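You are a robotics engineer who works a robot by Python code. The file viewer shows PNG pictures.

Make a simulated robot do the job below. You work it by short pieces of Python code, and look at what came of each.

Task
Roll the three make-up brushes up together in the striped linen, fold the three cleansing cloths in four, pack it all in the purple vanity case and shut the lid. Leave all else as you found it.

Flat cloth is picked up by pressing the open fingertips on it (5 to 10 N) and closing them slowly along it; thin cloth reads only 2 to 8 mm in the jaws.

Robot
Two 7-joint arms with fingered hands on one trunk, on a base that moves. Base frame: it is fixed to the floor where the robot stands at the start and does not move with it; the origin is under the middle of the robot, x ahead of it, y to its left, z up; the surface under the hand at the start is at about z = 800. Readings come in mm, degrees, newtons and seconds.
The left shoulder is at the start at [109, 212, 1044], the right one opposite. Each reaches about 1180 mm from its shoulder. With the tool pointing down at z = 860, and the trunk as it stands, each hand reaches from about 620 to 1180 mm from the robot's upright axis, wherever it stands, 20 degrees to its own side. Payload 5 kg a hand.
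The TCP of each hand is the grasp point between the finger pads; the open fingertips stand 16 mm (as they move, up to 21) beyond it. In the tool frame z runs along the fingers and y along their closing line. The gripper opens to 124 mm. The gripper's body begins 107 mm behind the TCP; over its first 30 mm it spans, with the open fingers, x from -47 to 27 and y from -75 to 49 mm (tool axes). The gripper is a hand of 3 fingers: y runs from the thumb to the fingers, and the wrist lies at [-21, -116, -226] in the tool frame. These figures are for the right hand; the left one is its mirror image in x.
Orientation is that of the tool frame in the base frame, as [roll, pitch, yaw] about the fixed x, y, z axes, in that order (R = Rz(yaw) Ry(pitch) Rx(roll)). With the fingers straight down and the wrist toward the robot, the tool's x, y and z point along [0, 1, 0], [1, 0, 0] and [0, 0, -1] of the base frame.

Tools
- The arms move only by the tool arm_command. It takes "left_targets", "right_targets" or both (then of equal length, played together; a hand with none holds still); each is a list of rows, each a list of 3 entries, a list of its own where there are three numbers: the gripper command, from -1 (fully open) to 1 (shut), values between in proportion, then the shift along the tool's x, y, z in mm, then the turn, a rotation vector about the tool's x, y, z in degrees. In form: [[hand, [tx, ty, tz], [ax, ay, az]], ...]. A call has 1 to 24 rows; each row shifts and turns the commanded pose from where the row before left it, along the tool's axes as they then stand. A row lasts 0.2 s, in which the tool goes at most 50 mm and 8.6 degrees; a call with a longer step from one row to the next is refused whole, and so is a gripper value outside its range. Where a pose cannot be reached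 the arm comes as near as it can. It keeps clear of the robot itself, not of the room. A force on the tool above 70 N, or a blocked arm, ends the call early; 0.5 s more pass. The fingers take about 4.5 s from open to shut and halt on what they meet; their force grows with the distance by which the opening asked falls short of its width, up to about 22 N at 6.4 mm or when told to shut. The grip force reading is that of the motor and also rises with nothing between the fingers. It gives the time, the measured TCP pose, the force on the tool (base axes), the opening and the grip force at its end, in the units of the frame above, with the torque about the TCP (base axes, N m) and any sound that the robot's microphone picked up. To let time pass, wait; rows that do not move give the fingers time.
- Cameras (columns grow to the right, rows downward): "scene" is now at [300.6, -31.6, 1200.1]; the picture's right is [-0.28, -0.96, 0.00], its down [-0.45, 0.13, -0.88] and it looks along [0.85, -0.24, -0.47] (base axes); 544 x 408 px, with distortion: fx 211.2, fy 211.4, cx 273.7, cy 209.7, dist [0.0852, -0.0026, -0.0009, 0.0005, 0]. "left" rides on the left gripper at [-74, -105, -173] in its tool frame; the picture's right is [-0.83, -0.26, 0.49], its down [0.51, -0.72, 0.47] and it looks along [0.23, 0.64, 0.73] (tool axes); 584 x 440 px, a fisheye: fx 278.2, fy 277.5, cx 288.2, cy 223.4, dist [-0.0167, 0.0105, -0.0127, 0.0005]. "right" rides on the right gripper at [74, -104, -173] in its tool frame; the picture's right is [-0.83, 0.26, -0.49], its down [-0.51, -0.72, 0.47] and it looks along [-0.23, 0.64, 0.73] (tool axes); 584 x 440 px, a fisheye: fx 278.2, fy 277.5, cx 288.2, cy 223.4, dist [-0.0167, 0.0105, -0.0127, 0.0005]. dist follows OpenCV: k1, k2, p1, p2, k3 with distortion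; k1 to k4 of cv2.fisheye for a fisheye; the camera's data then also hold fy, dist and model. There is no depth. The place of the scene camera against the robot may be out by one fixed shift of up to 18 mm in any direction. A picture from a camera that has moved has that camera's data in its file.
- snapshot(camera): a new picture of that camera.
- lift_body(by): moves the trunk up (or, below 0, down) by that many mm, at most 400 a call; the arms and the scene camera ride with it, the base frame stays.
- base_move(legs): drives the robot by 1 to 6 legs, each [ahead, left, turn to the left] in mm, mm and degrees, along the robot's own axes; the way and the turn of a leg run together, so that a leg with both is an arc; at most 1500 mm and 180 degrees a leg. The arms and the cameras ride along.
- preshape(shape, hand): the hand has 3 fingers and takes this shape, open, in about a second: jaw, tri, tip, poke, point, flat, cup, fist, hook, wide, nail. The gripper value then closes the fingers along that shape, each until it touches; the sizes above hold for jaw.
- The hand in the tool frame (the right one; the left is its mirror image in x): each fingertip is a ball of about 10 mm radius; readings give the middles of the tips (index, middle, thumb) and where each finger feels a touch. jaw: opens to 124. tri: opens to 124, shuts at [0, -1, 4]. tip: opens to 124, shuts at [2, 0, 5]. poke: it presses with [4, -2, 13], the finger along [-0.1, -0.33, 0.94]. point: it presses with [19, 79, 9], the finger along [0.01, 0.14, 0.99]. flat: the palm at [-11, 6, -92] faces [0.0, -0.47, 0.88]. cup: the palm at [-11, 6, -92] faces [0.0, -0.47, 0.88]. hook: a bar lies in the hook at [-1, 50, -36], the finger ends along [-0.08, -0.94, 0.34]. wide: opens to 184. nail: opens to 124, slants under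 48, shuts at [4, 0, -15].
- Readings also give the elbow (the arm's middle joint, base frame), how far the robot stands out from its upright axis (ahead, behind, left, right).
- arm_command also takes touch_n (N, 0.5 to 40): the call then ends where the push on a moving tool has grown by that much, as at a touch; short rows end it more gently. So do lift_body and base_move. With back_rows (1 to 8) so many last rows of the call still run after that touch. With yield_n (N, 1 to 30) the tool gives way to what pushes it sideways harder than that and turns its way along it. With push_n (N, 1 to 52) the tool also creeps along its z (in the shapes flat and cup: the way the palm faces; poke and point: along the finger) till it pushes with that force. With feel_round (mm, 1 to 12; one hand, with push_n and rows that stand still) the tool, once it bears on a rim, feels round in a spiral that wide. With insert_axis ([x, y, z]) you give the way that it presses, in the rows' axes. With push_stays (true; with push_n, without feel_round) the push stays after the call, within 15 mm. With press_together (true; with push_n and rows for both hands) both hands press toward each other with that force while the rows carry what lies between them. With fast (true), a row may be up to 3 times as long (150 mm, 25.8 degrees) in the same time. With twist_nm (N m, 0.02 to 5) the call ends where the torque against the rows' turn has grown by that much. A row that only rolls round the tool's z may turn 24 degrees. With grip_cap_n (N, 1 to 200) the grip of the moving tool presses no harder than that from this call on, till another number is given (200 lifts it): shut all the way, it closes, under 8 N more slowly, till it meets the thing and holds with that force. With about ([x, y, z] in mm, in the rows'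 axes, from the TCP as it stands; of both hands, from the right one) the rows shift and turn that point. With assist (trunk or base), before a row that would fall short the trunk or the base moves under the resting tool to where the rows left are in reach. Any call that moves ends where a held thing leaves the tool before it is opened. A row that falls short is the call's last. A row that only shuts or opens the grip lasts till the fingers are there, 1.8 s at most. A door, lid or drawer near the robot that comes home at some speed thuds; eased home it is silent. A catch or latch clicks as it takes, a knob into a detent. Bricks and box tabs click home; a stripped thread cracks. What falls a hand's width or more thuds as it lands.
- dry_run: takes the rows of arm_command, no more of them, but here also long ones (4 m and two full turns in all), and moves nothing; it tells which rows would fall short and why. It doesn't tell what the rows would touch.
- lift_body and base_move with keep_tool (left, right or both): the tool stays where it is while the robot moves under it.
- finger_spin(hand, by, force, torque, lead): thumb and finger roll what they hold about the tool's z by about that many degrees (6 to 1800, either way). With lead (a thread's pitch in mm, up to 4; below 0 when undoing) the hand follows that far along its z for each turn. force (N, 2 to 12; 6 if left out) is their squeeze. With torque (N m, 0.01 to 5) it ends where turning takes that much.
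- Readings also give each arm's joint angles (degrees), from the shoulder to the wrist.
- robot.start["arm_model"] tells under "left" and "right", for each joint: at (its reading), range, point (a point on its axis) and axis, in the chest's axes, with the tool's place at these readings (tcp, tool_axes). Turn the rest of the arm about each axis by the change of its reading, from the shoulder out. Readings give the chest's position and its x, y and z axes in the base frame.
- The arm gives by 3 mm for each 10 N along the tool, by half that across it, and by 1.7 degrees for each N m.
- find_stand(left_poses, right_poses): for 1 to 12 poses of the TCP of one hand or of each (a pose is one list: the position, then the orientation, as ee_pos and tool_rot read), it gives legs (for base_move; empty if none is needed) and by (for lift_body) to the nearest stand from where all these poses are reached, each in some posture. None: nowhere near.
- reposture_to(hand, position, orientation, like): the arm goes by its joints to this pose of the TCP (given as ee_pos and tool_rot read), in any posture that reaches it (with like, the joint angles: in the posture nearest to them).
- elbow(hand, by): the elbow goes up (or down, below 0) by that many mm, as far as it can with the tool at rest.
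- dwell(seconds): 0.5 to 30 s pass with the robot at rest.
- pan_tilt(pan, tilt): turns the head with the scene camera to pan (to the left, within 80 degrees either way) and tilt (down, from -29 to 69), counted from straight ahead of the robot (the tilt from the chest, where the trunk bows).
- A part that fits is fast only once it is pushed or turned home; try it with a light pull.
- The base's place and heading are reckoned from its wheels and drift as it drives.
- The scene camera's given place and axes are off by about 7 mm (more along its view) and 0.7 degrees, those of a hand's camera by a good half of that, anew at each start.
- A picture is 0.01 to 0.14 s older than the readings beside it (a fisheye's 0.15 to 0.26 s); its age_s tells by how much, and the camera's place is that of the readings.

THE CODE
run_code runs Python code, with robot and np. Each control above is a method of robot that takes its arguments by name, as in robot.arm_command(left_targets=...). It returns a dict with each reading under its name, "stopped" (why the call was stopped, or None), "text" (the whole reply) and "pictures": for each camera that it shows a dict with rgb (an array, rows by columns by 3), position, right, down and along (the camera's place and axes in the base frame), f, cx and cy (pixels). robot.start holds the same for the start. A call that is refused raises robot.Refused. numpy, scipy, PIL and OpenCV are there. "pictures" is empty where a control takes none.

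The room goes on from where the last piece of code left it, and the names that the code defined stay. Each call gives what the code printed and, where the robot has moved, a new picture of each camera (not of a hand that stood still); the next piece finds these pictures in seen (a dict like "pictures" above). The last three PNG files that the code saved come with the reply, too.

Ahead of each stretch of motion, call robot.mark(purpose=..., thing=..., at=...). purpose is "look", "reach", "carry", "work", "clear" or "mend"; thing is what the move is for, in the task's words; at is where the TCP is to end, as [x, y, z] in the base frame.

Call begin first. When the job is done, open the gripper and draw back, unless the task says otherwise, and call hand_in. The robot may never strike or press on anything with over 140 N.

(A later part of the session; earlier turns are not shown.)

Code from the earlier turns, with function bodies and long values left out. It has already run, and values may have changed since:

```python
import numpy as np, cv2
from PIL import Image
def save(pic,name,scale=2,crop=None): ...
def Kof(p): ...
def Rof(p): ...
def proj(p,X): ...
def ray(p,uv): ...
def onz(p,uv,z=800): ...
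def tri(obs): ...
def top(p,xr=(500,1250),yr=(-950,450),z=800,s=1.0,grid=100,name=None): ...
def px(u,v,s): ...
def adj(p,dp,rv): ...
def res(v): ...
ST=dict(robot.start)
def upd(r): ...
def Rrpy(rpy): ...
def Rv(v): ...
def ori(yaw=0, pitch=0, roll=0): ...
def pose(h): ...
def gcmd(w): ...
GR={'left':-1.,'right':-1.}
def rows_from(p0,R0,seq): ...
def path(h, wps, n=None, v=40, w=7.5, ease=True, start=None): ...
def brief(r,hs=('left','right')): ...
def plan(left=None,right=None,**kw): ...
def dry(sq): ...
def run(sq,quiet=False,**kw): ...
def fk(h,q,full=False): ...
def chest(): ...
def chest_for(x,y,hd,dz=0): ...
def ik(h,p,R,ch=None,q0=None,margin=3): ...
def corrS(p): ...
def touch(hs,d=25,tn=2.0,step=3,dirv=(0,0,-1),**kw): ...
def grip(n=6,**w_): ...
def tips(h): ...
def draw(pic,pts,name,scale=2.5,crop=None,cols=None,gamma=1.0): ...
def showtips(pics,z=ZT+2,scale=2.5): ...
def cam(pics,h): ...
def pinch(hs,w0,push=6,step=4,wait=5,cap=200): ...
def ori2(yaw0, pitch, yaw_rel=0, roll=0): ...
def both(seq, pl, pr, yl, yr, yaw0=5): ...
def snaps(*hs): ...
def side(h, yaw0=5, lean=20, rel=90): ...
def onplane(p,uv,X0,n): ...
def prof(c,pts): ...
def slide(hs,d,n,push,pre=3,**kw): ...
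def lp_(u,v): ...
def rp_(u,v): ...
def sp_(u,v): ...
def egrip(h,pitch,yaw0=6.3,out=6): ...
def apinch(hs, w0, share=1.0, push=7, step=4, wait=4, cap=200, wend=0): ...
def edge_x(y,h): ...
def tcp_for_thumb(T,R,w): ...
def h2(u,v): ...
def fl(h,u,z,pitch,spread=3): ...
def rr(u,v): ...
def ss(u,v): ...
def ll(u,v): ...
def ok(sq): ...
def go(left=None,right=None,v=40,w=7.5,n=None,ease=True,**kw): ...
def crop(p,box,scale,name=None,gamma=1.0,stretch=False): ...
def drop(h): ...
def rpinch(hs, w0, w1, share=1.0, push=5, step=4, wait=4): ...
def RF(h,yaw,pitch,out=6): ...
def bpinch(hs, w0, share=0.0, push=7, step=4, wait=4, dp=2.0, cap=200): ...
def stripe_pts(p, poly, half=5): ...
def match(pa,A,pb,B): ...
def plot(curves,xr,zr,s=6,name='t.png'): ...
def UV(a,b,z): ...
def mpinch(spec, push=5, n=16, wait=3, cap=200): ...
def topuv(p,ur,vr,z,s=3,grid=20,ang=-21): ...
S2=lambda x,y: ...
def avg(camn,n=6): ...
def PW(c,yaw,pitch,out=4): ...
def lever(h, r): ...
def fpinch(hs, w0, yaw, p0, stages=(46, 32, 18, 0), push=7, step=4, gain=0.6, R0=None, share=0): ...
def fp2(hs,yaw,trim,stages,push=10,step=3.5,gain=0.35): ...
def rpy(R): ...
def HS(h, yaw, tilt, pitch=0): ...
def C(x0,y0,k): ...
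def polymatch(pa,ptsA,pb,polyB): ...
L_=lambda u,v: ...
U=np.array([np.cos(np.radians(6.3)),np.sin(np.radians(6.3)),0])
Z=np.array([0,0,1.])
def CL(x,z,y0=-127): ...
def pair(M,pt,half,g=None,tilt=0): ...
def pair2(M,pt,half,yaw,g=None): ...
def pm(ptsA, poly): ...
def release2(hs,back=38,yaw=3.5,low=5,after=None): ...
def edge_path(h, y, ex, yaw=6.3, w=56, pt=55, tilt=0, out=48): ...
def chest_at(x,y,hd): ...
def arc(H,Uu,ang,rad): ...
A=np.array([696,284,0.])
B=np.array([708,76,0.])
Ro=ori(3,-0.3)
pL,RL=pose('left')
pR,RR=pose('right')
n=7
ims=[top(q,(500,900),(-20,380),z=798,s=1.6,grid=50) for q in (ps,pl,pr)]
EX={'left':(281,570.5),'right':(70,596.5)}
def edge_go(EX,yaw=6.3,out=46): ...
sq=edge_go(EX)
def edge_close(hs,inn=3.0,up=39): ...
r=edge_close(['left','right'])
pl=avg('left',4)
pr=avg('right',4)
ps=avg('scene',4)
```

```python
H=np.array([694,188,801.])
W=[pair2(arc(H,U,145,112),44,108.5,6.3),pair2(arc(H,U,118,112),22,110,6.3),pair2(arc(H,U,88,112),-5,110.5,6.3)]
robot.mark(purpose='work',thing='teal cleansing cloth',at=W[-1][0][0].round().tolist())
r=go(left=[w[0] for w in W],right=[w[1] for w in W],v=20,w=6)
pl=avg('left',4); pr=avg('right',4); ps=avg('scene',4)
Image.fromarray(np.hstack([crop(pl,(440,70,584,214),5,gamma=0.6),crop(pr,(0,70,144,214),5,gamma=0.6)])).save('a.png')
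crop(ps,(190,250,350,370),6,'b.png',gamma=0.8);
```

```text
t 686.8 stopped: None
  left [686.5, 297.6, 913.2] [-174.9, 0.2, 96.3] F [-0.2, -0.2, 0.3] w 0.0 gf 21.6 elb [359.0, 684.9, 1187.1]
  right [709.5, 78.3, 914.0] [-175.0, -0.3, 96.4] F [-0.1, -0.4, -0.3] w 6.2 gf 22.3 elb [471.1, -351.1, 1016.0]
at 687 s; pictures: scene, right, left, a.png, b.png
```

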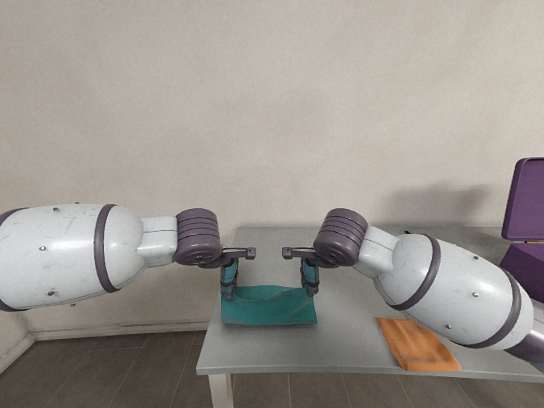

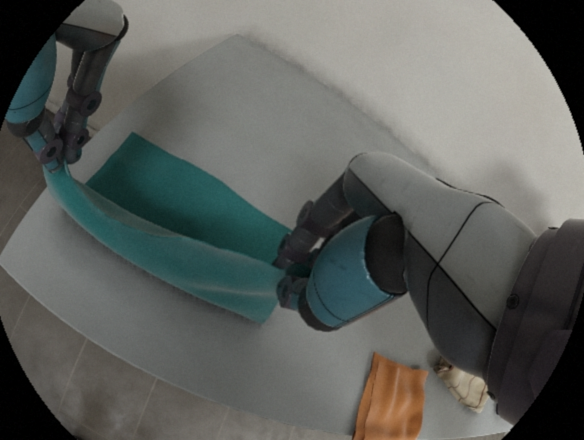

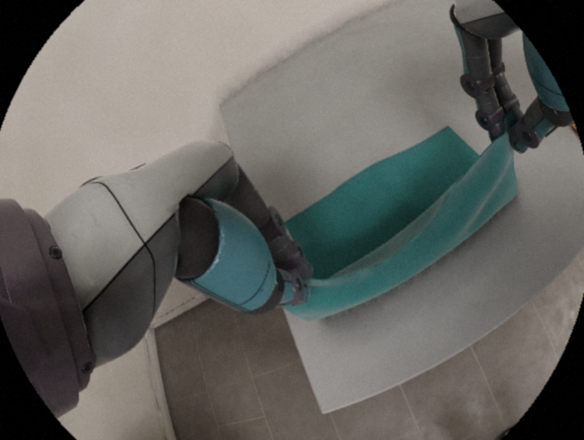

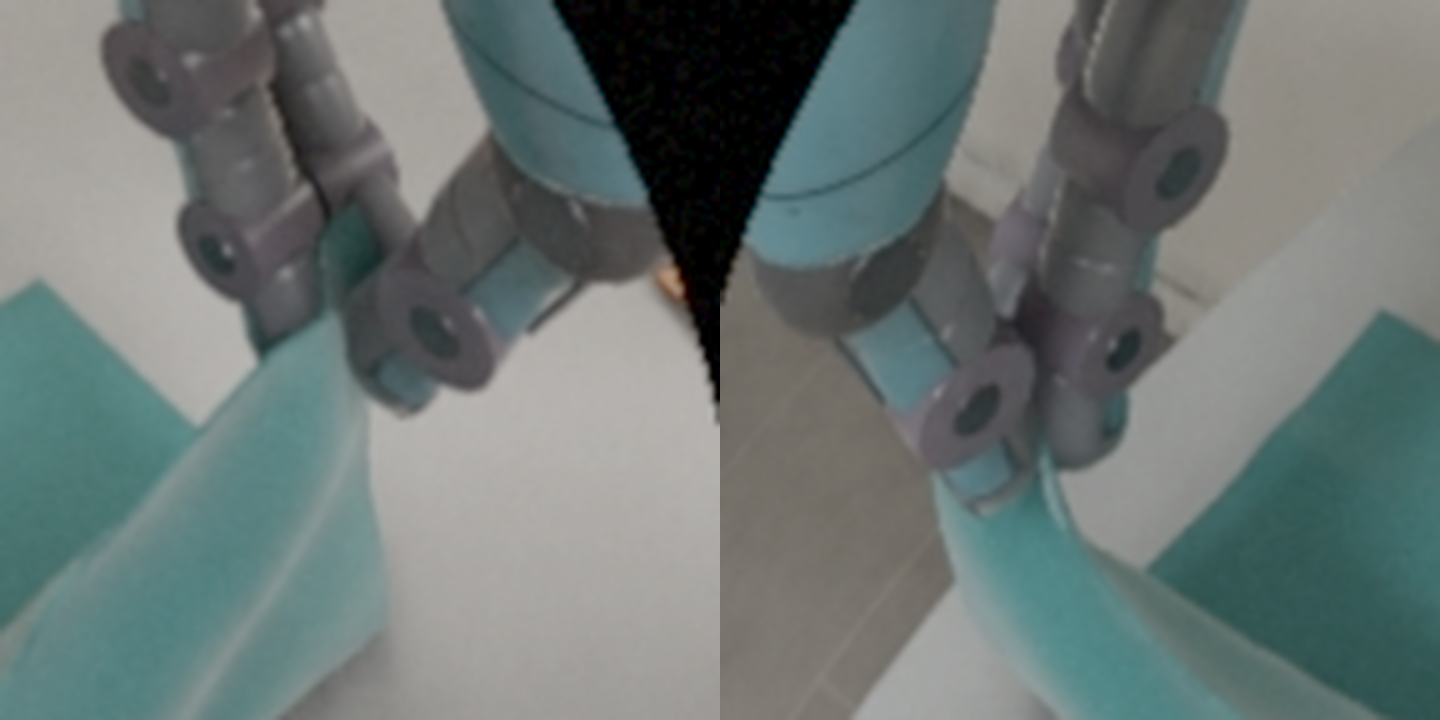

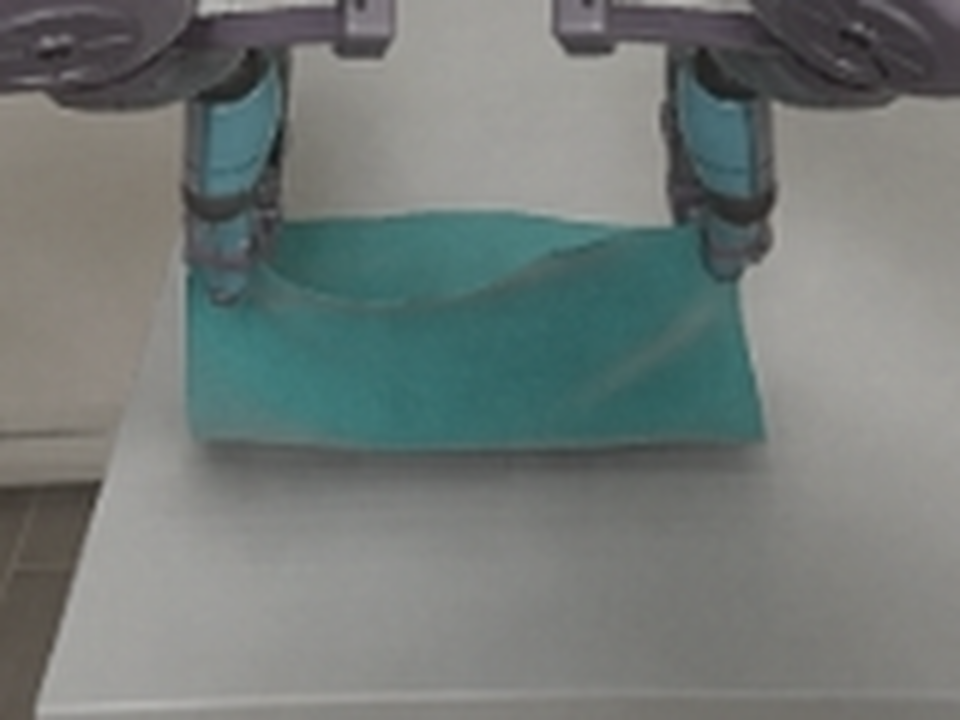

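```python
W=[pair2(arc(H,U,60,113),-28,112.5,5),pair2(arc(H,U,36,116)+[0,-2,0],-45,113.5,4),pair2((806,196,833),-51,114,3)]
robot.mark(purpose='work',thing='teal cleansing cloth',at=W[-1][0][0].round().tolist())
r=go(left=[w[0] for w in W],right=[w[1] for w in W],v=18,w=6)
pl=avg('left',4); pr=avg('right',4); ps=avg('scene',4)
ims=[top(q,(640,900),(20,380),z=798,s=1.7,grid=50) for q in (ps,pl,pr)]
Image.fromarray(np.hstack(ims)).save('t.png')
```

```text
t 689.7 stopped: None
  left [799.2, 309.1, 832.0] [-128.7, -0.1, 93.0] F [-0.9, -1.3, 0.8] w 0.0 gf 22.1 elb [496.1, 497.2, 1138.0]
  right [812.1, 81.9, 833.0] [-129.1, -0.1, 93.0] F [-1.1, 0.8, -0.1] w 6.2 gf 21.8 elb [550.3, -186.0, 1049.9]
at 690 s; pictures: scene, right, left, t.png
```

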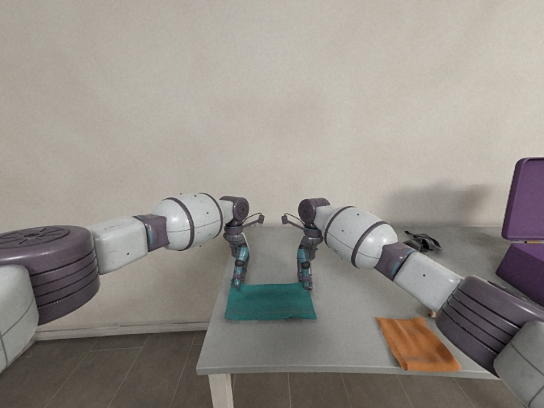

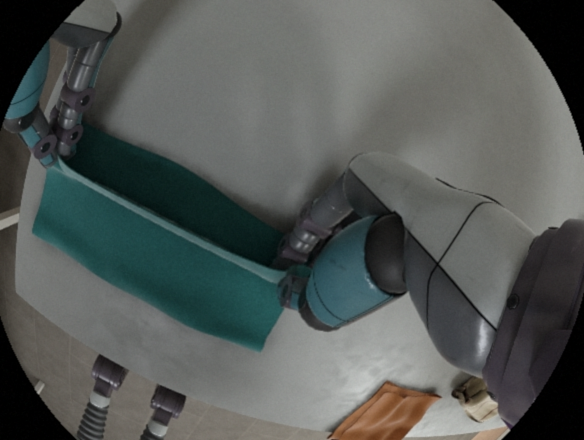

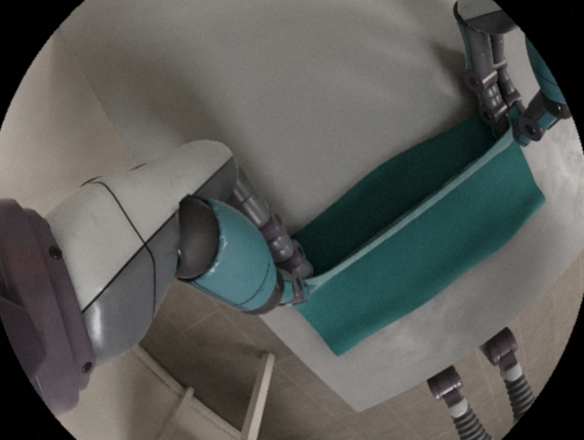

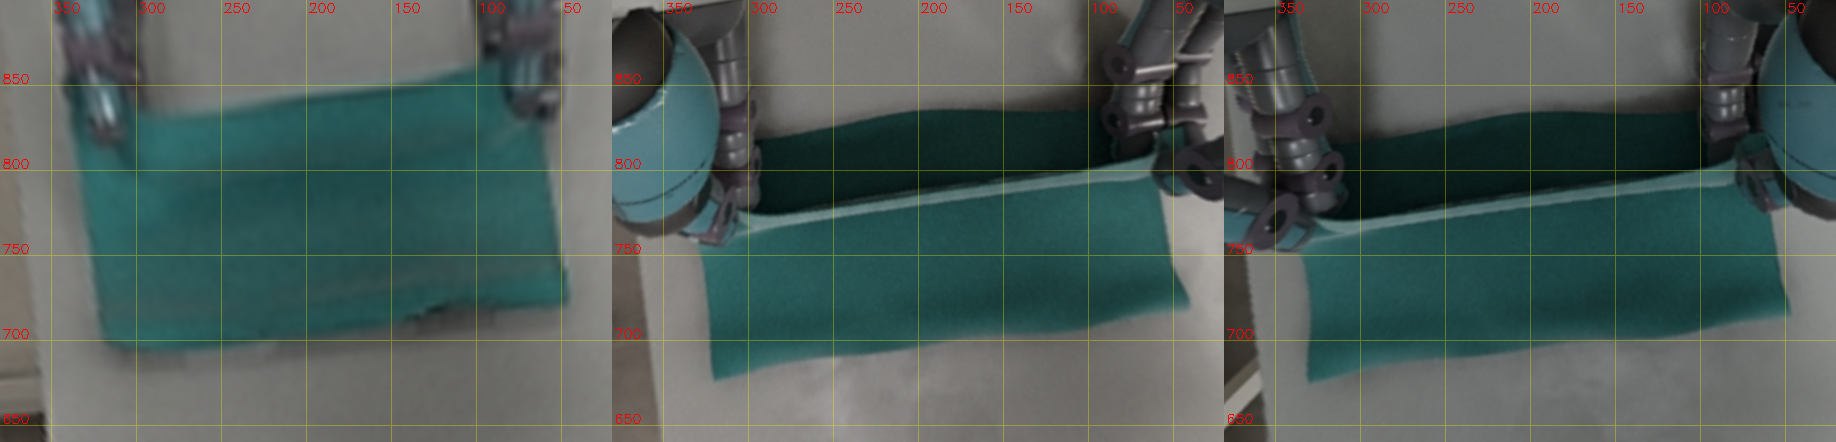

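```python
def release_far(hs,nudge,Uu,after):
    sq={}
    for h in hs:
        p_,R_=pose(h); p1=p_+nudge[h]
        s=[(p_+(p1-p_)*f,R_,1.0) for f in (0.5,1.0)]
        s+=[(p1-R_[:,1]*k,R_,gcmd(x)) for k,x in ((1,14),(4,20),(7,26),(9,30),(9,30))]
        p2=s[-1][0]
        s+=[(p2+Uu*36*f,R_@Rv([-6*f,0,0]),gcmd(34)) for f in (0.2,0.55,0.85,1.0)]
        s+=path(h,[(p2+Uu*38+Z*35,R_@Rv([-16,0,0]),gcmd(50)),after[h]],start=s[-1][:2],n=9)
        sq[h]=s
    return sq
sq=release_far(['left','right'],{'left':np.array([9,0,-7]),'right':np.array([7,0,-8])},U,{'left':([800,400,935],ori(5,-10),gcmd(56)),'right':([800,105,920],ori(25,-10),gcmd(104))})
robot.mark(purpose='clear',thing='teal cleansing cloth',at=[800,400,935])
if ok(sq): r=run(sq)
pl=avg('left',4); pr=avg('right',4); ps=avg('scene',4)
ims=[top(q,(640,900),(20,380),z=799,s=1.7,grid=50) for q in (ps,pl,pr)]
Image.fromarray(np.hstack(ims)).save('t.png')
```

```text
t 694.7 stopped: None
  left [800.3, 401.3, 935.1] [-170.1, -0.1, 94.7] F [0.0, -0.1, 0.1] w 55.8 gf 0.1 elb [367.9, 678.9, 1206.2]
  right [799.9, 104.5, 919.2] [-170.1, 0.2, 114.7] F [-0.2, -0.3, -0.6] w 106.0 gf 0.0 elb [511.9, -309.9, 1055.9]
at 695 s; pictures: scene, right, left, t.png
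```

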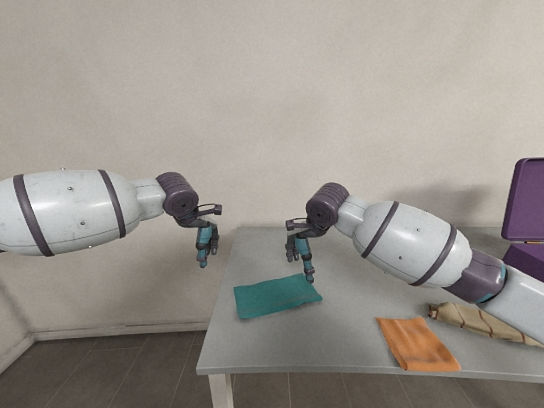

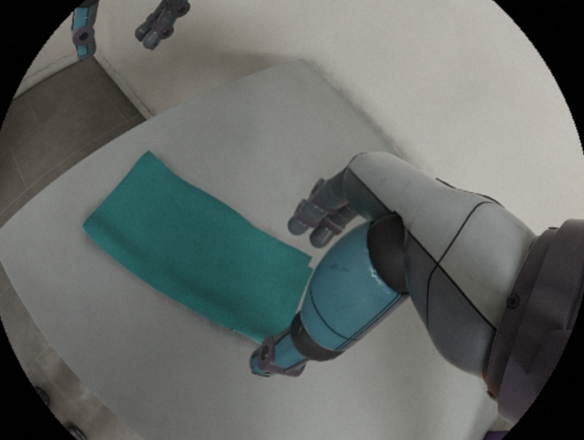

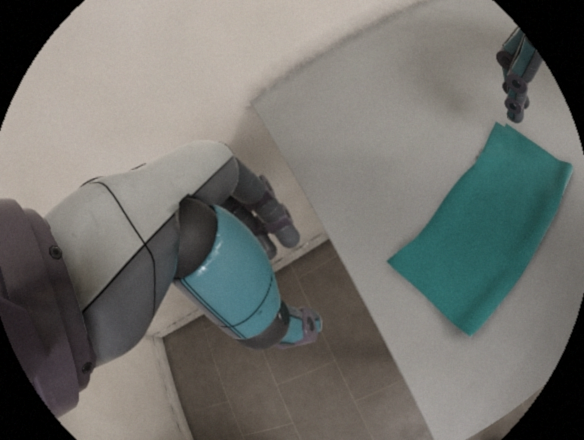

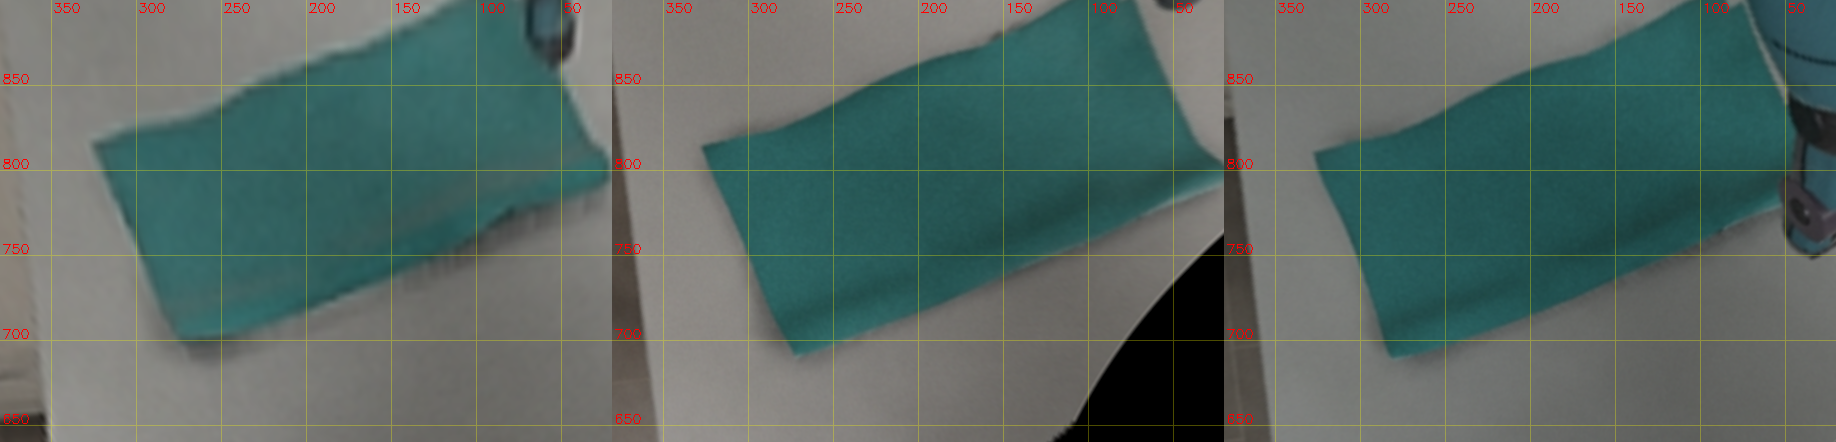

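```python
ims=[top(q,(660,960),(-20,360),z=800,s=1.7,grid=50) for q in (ps,pl,pr)]
Image.fromarray(np.hstack(ims)).save('t.png')
crop(pl,(440,100,584,244),6,'a.png',gamma=0.7);
```

```text
at 695 s; pictures: t.png, a.png
```

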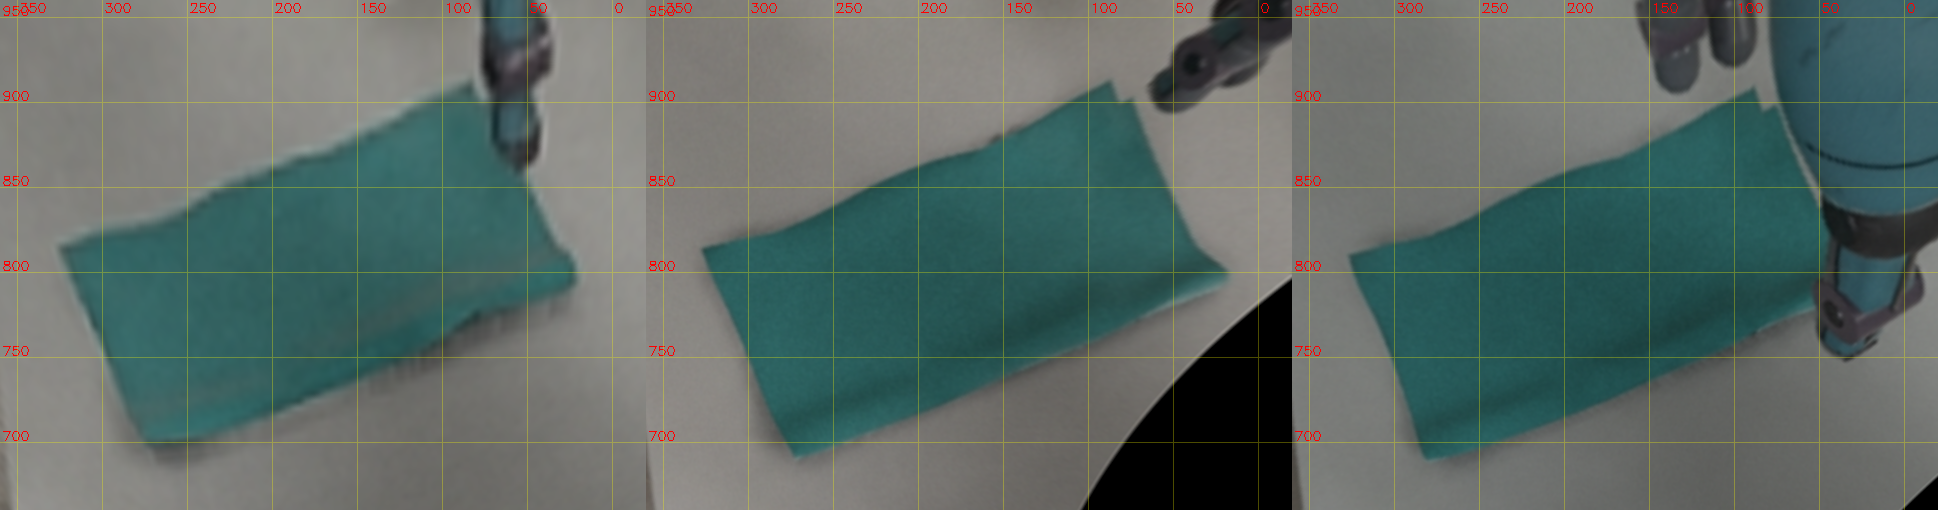

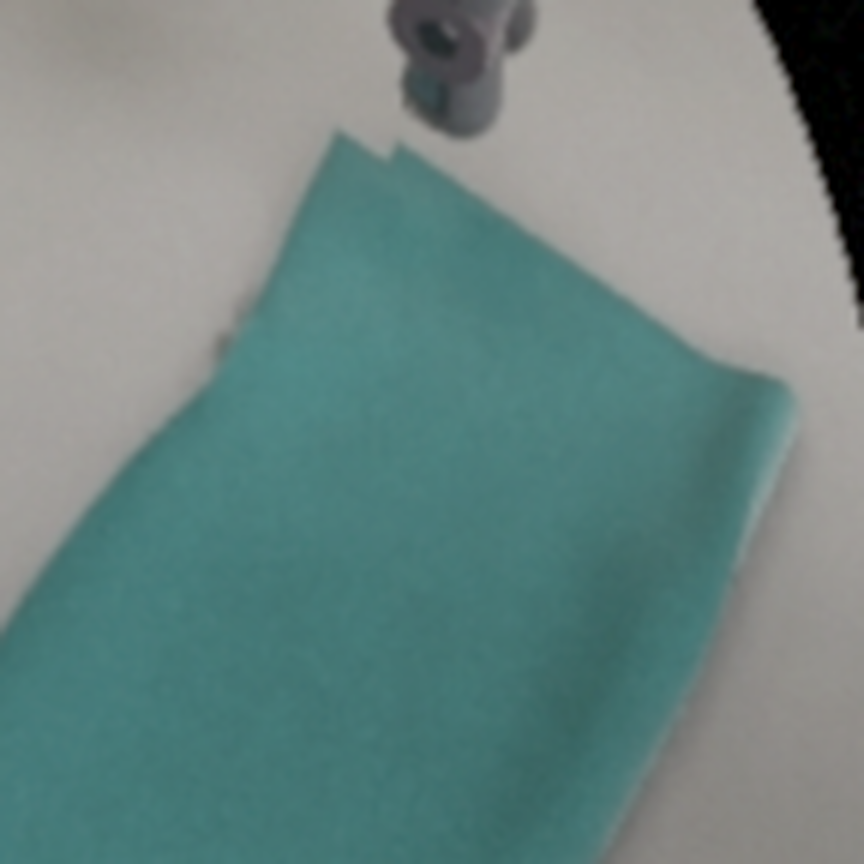

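```python
def pslide(h,c0,yaw0,c1,dyaw,w=80,rot_by=0.75,push=6,pt=0.0,zc=832,via=None):
    # press the fingertips on a cloth at c0 and move it, as one piece, to c1 while turning it by dyaw
    c0=np.array([*c0,0.]); c1=np.array([*c1,0.])
    go(**{h:(via or [])+[(c0+Z*(zc+35),ori(yaw0,pt),gcmd(w)),(c0+Z*zc,ori(yaw0,pt))]},quiet=True,w=8)
    touch(h,d=zc-808,tn=2.5,step=4,quiet=True)
    p_,R_=pose(h); n=int(max(abs(dyaw)/6/rot_by,np.linalg.norm(c1-c0)/15,6)); s=[(p_,R_,GR[h])]*2
    sm=lambda f:(lambda x:x*x*(3-2*x)*0.4+x*0.6)(min(f,1.))
    for i in range(1,n+1):
        s.append((p_+(c1-c0)*sm(i/n),ori(yaw0+dyaw*sm(i/n/rot_by),pt),GR[h]))
    r=run({h:s},push_n=push); print(lever(h,r)); return r
robot.mark(purpose='work',thing='teal cleansing cloth',at=[717,-22,814])
r=pslide('right',(800,177),-18,(716,-22),75.5)
ps=avg('scene',6); pr=avg('right',3)
ims=[top(q,(540,900),(-220,140),z=799,s=1.8,grid=50) for q in (ps,pr)]
Image.fromarray(np.hstack(ims)).save('t.png')
```

```text
t 702.6 stopped: None
  right [716.2, -20.6, 813.3] [179.9, -0.3, 147.1] F [0.3, 1.2, 6.4] w 51.9 gf 0.8 elb [386.2, -468.2, 1061.0]
(-20.5, 0.5, 6.4)
at 703 s; pictures: scene, right, t.png
```

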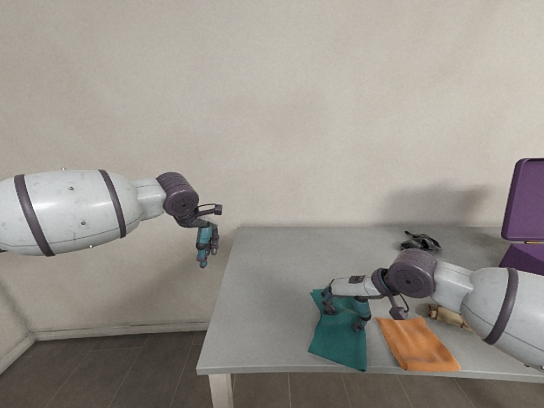

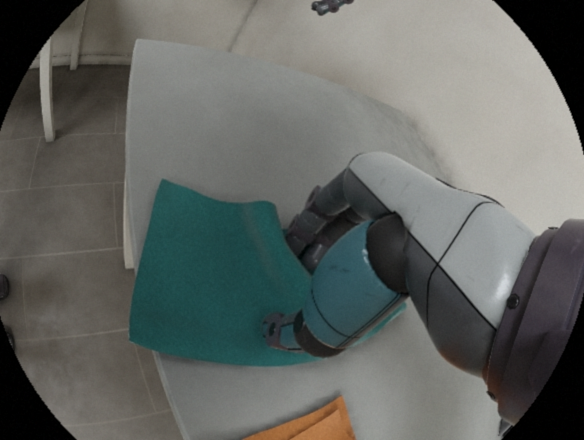

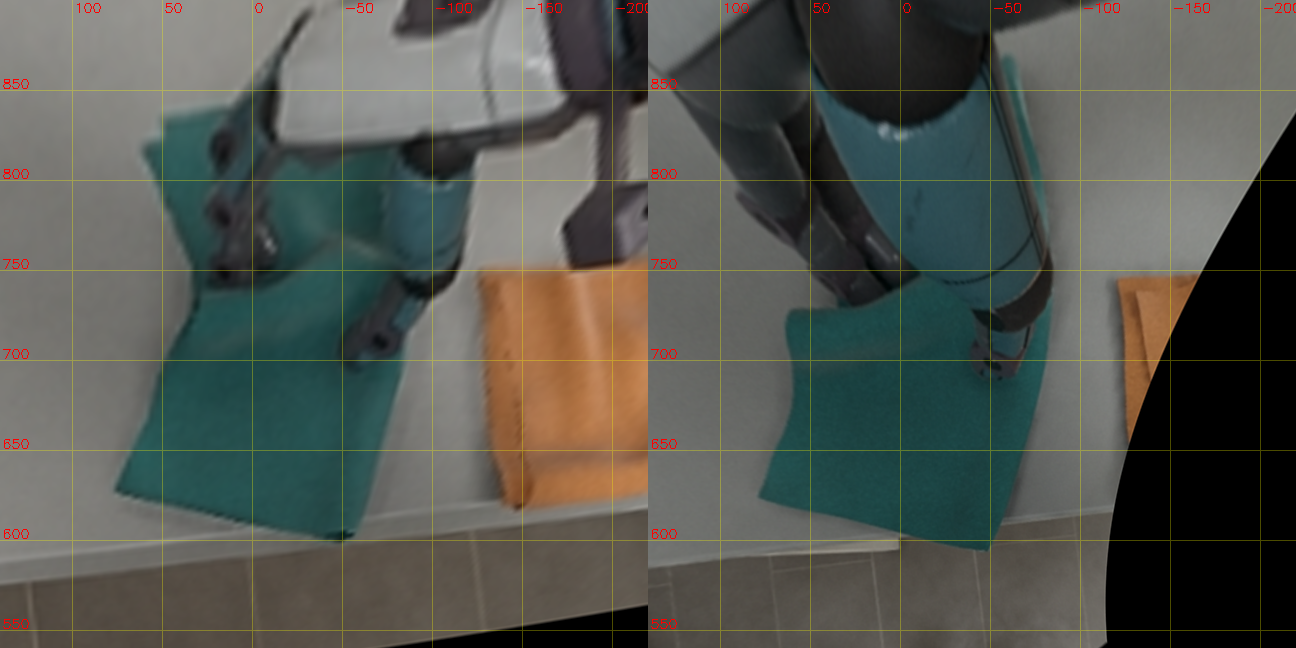

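```python
robot.mark(purpose='mend',thing='teal cleansing cloth',at=[716,-21,813])
p_,R_=pose('right')
r=run({'right':[(p_,R_,gcmd(x)) for x in (84,84,84,84,84,84,84,84)]},push_n=6); print(lever('right',r))
ps=avg('scene',6); pr=avg('right',3)
ims=[top(q,(540,900),(-220,140),z=799,s=1.8,grid=50) for q in (ps,pr)]
Image.fromarray(np.hstack(ims)).save('t.png')
```

```text
t 705.2 stopped: None
  right [716.3, -20.9, 812.4] [180.0, -0.2, 147.1] F [-0.1, 0.5, 6.5] w 67.7 gf 0.8 elb [386.2, -468.2, 1061.0]
(0.5, -0.1, 5.9)
at 705 s; pictures: scene, right, t.png
```

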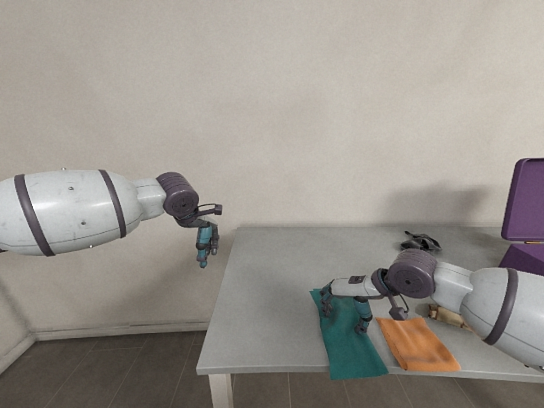

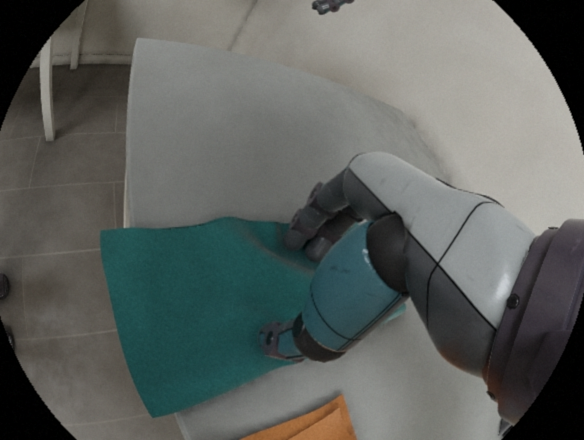

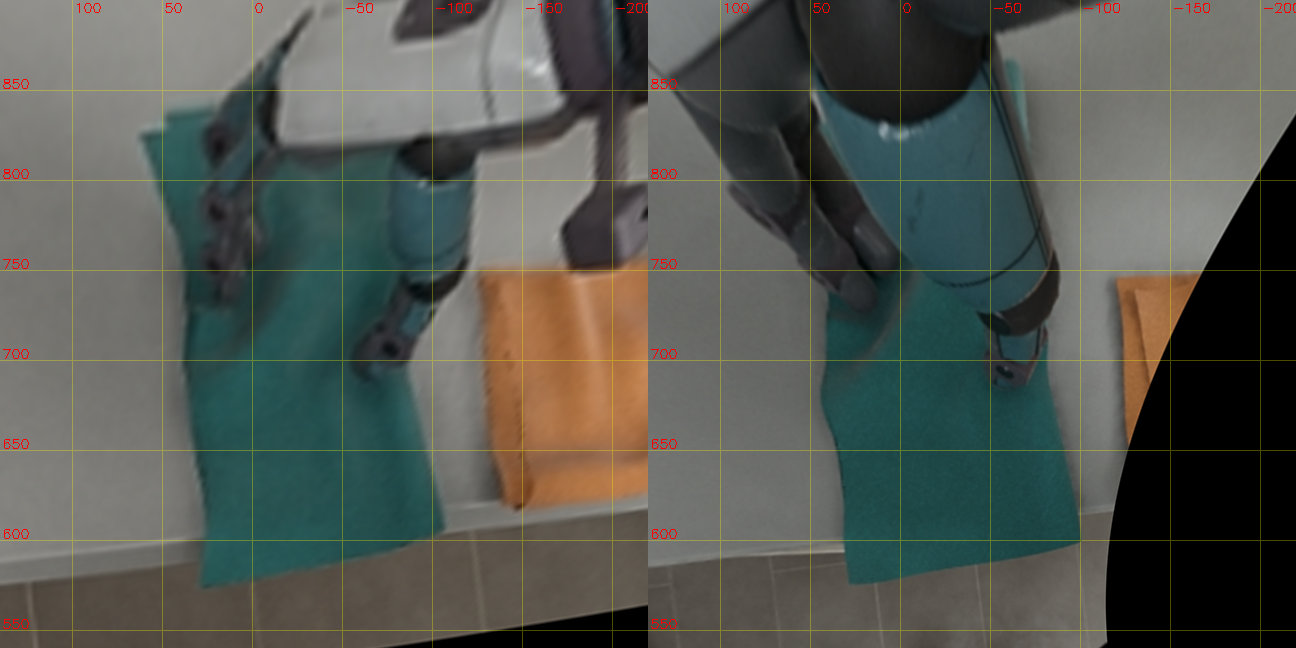

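```python
p_,R_=pose('right')
r=run({'right':[(p_+np.array([-4,0,0])*f,Rv([0,0,-3*f])@R_,gcmd(96)) for f in (0,0.3,0.6,1,1)]},push_n=5)
p_,R_=pose('right')
robot.mark(purpose='reach',thing='teal cleansing cloth',at=[612,-40,830])
r=run({'right':[(p_+Z*dz,R_,gcmd(100)) for dz in (8,20,36)]})
ps=avg('scene',6); pr=avg('right',3)
ims=[top(q,(540,900),(-220,140),z=799,s=1.8,grid=50) for q in (ps,pr)]
Image.fromarray(np.hstack(ims)).save('t.png')
```

```text
t 707.3 stopped: None
  right [711.9, -21.0, 812.6] [179.5, 0.0, 144.5] F [1.4, 0.4, 6.0] w 95.2 gf 0.1 elb [380.8, -471.1, 1060.1]
t 709.0 stopped: None
  right [711.0, -21.5, 846.3] [180.0, -0.2, 144.5] F [-0.4, -0.1, -0.2] w 99.5 gf 0.0 elb [382.8, -473.9, 1071.0]
at 709 s; pictures: scene, right, t.png
```

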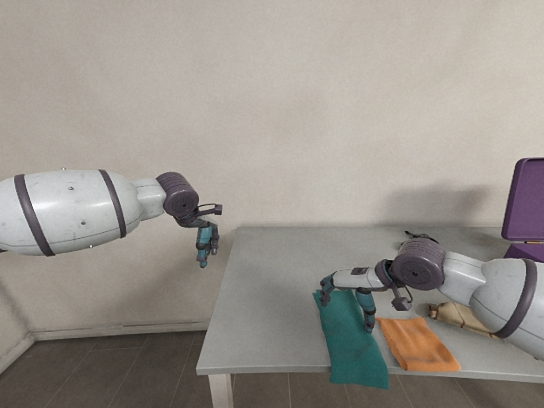

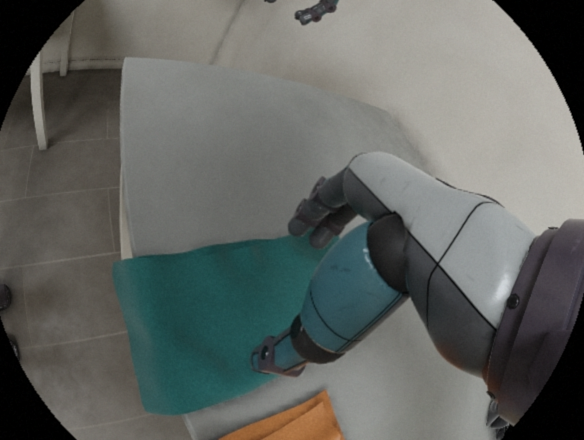

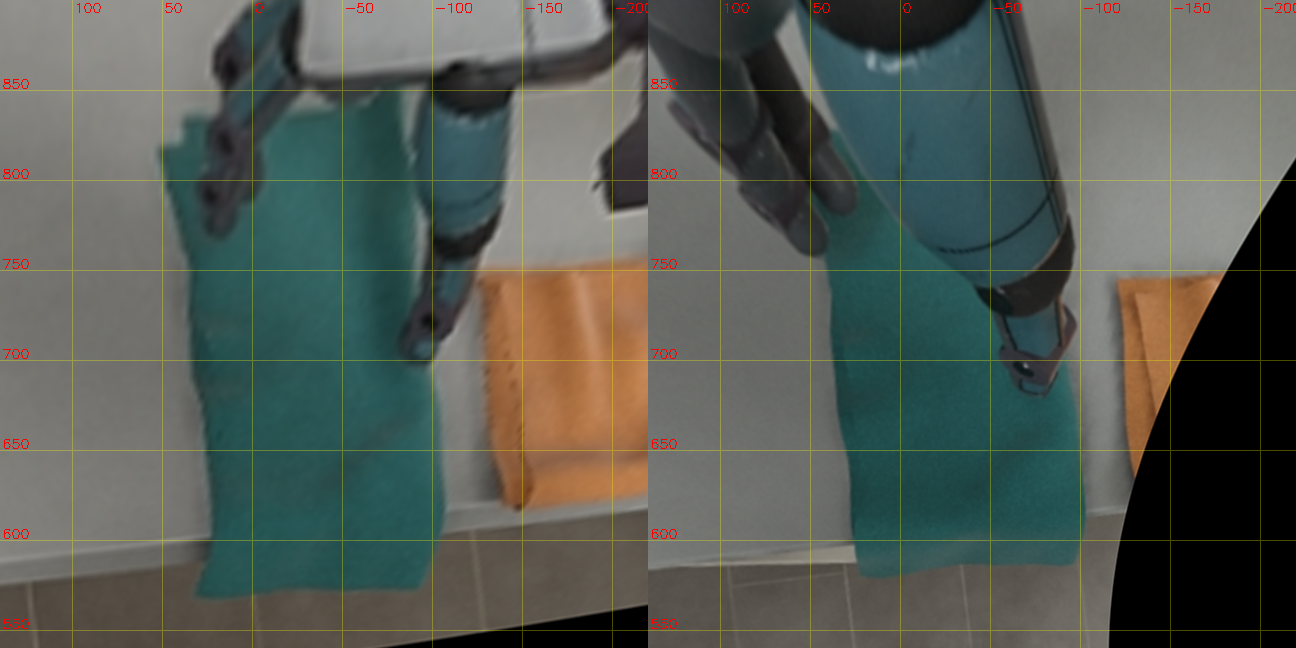

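```python
print(tri([(ps,(330,383)),(pr,(112,262))]),tri([(ps,(389,388)),(pr,(147,410))]))
p_,R_=pose('right'); Rg=HS('right',6.3,0,55); E=np.array([609,-39,0.])
T=lambda d,z:tcp_for_thumb(E-U*d+Z*z,Rg,56)
r=go(right=[([665,-28,868],ori(35,15),gcmd(56)),([600,-38,858],ori(12,40)),(T(58,795),Rg),(T(46,756),Rg),(T(13,752),Rg)],v=28,w=8)
pr=avg('right',6); ps=avg('scene',4); print(tips('right'))
crop(pr,(160,200,360,400),5,'a.png',gamma=0.55);
```

```text
(array([577.8,  27.8, 780.9]), [1.7, 1.7]) (array([ 587.2, -101. ,  779.1]), [2.7, 2.7])
t 712.3 stopped: None
  right [615.7, -37.5, 785.0] [124.9, -0.2, 96.2] F [0.7, 0.3, -0.5] w 55.2 gf 0.1 elb [192.9, -481.0, 917.0]
[[640.6 -26.4 813.5]
 [642.6 -49.6 813. ]
 [596.7 -39.5 750.2]]
at 712 s; pictures: scene, right, a.png
```

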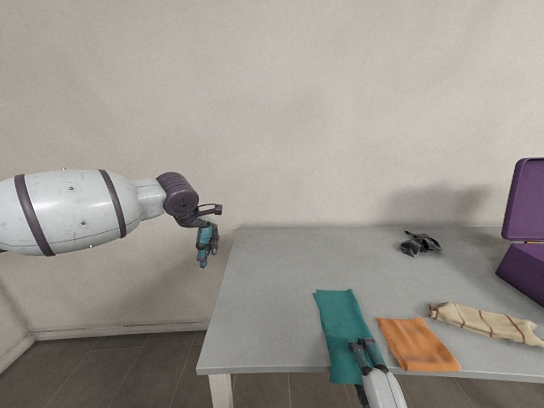

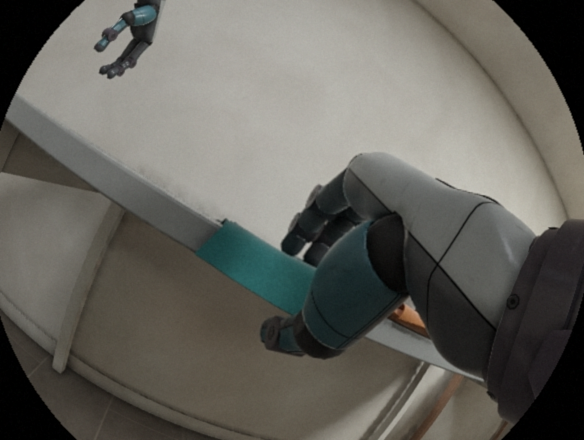

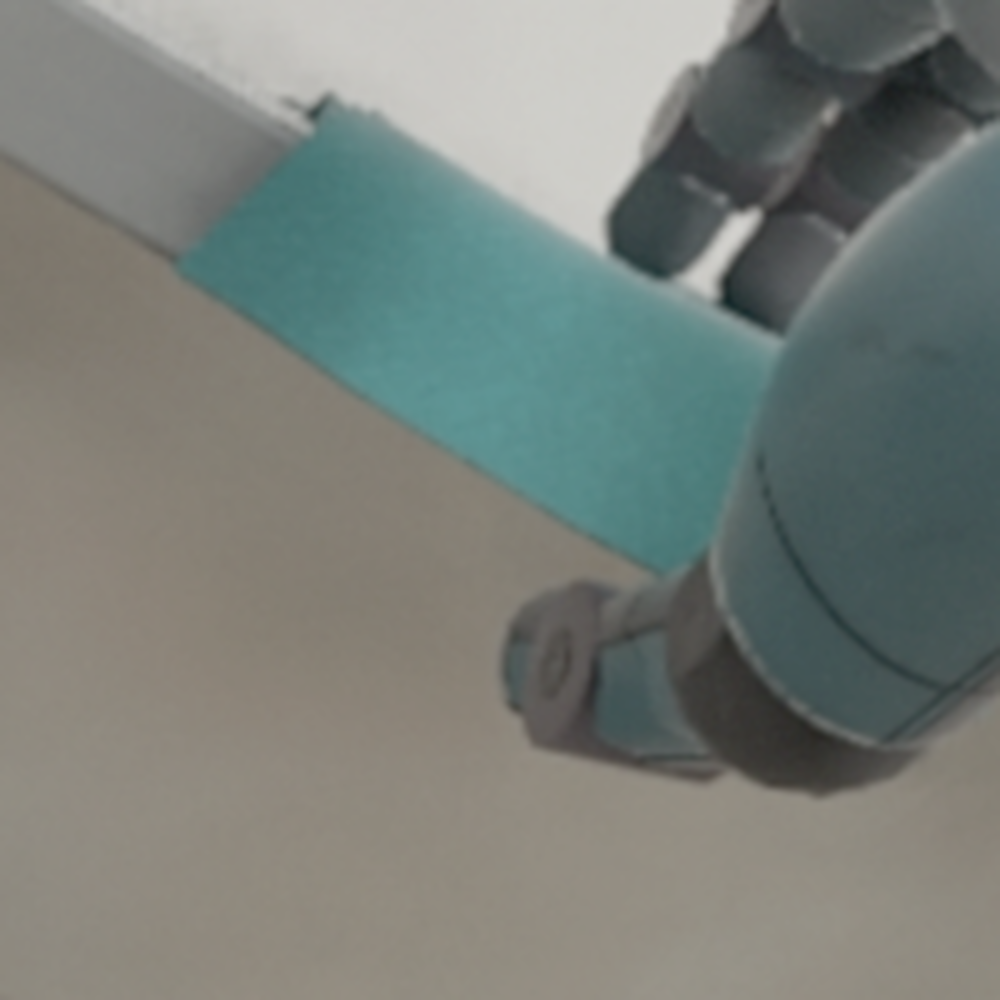

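```python
r=edge_close(['right'],inn=-2,up=49); print(r['right_fingertips'])
pr=avg('right',4); ps=avg('scene',4)
crop(pr,(160,200,360,400),4,'a.png',gamma=0.55)
top(ps,(540,900),(-220,140),z=799,s=1.8,grid=50,name='t.png');
```

```text
t 717.9 stopped: None
  right [612.7, -38.2, 830.3] [124.9, -0.1, 96.1] F [0.9, 0.6, -0.2] w 0.0 gf 22.4 elb [197.9, -491.0, 934.1]
[[5.2, 1.4, 4.2], [-16.0, 3.8, 3.6], [-6.3, -13.6, 3.0]]
at 718 s; pictures: scene, right, a.png, t.png
```

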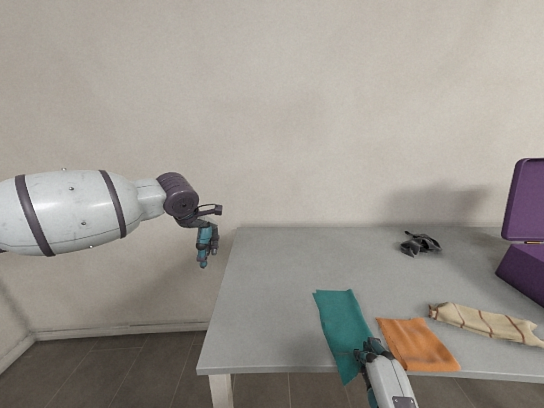

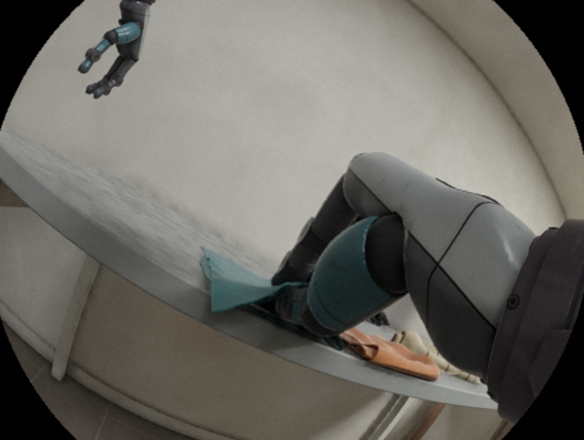

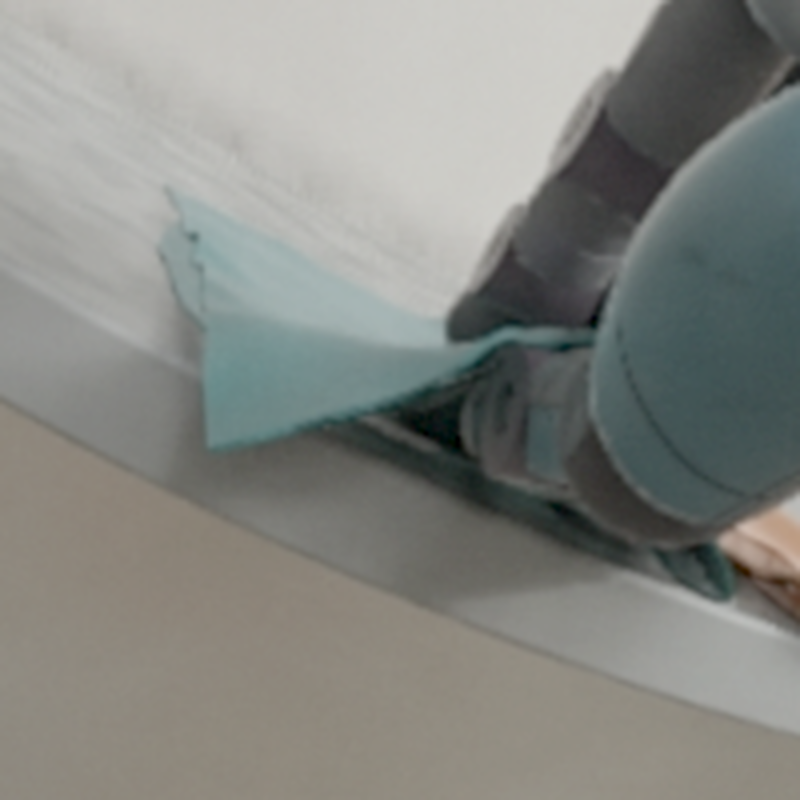

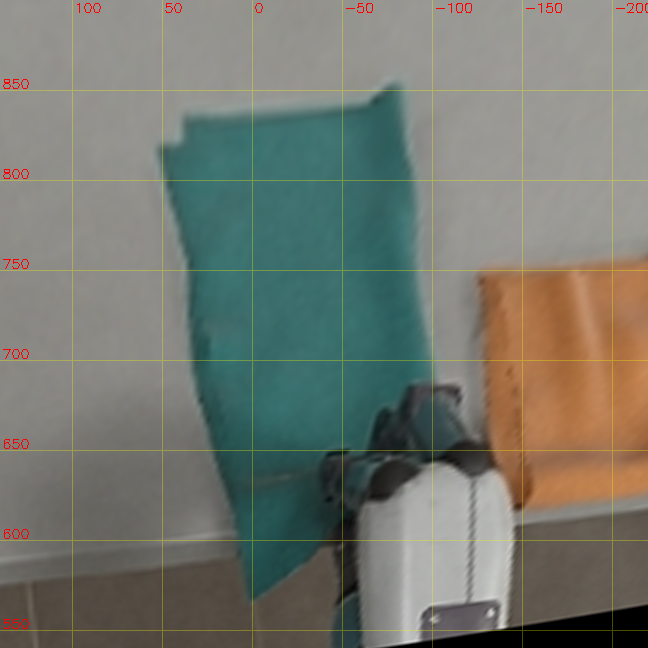

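```python
U5=Rv([0,0,5])[:,0]; H=np.array([704,-29,803.])
W=[(arc(H,U5,a_,r_),ori(5.5,p_)) for a_,r_,p_ in ((140,100,42),(112,100,18),(85,100,-8),(58,100,-30),(35,103,-46),(19,107,-52))]
robot.mark(purpose='work',thing='teal cleansing cloth',at=W[-1][0].round().tolist())
r=go(right=W,v=20,w=6); print(tips('right'))
ps=avg('scene',6); pr=avg('right',4)
ims=[top(q,(640,920),(-160,100),z=801,s=2.4,grid=50) for q in (ps,pr)]
Image.fromarray(np.hstack(ims)).save('t.png')
```

```text
t 722.5 stopped: None
  right [804.6, -20.1, 837.1] [-127.9, -0.1, 95.3] F [-0.6, -0.3, -0.6] w 0.0 gf 22.1 elb [532.9, -259.8, 1058.1]
[[801.5 -15.3 833.2]
 [803.9 -35.8 830.7]
 [794.8 -26.2 846.3]]
at 723 s; pictures: scene, right, t.png
```

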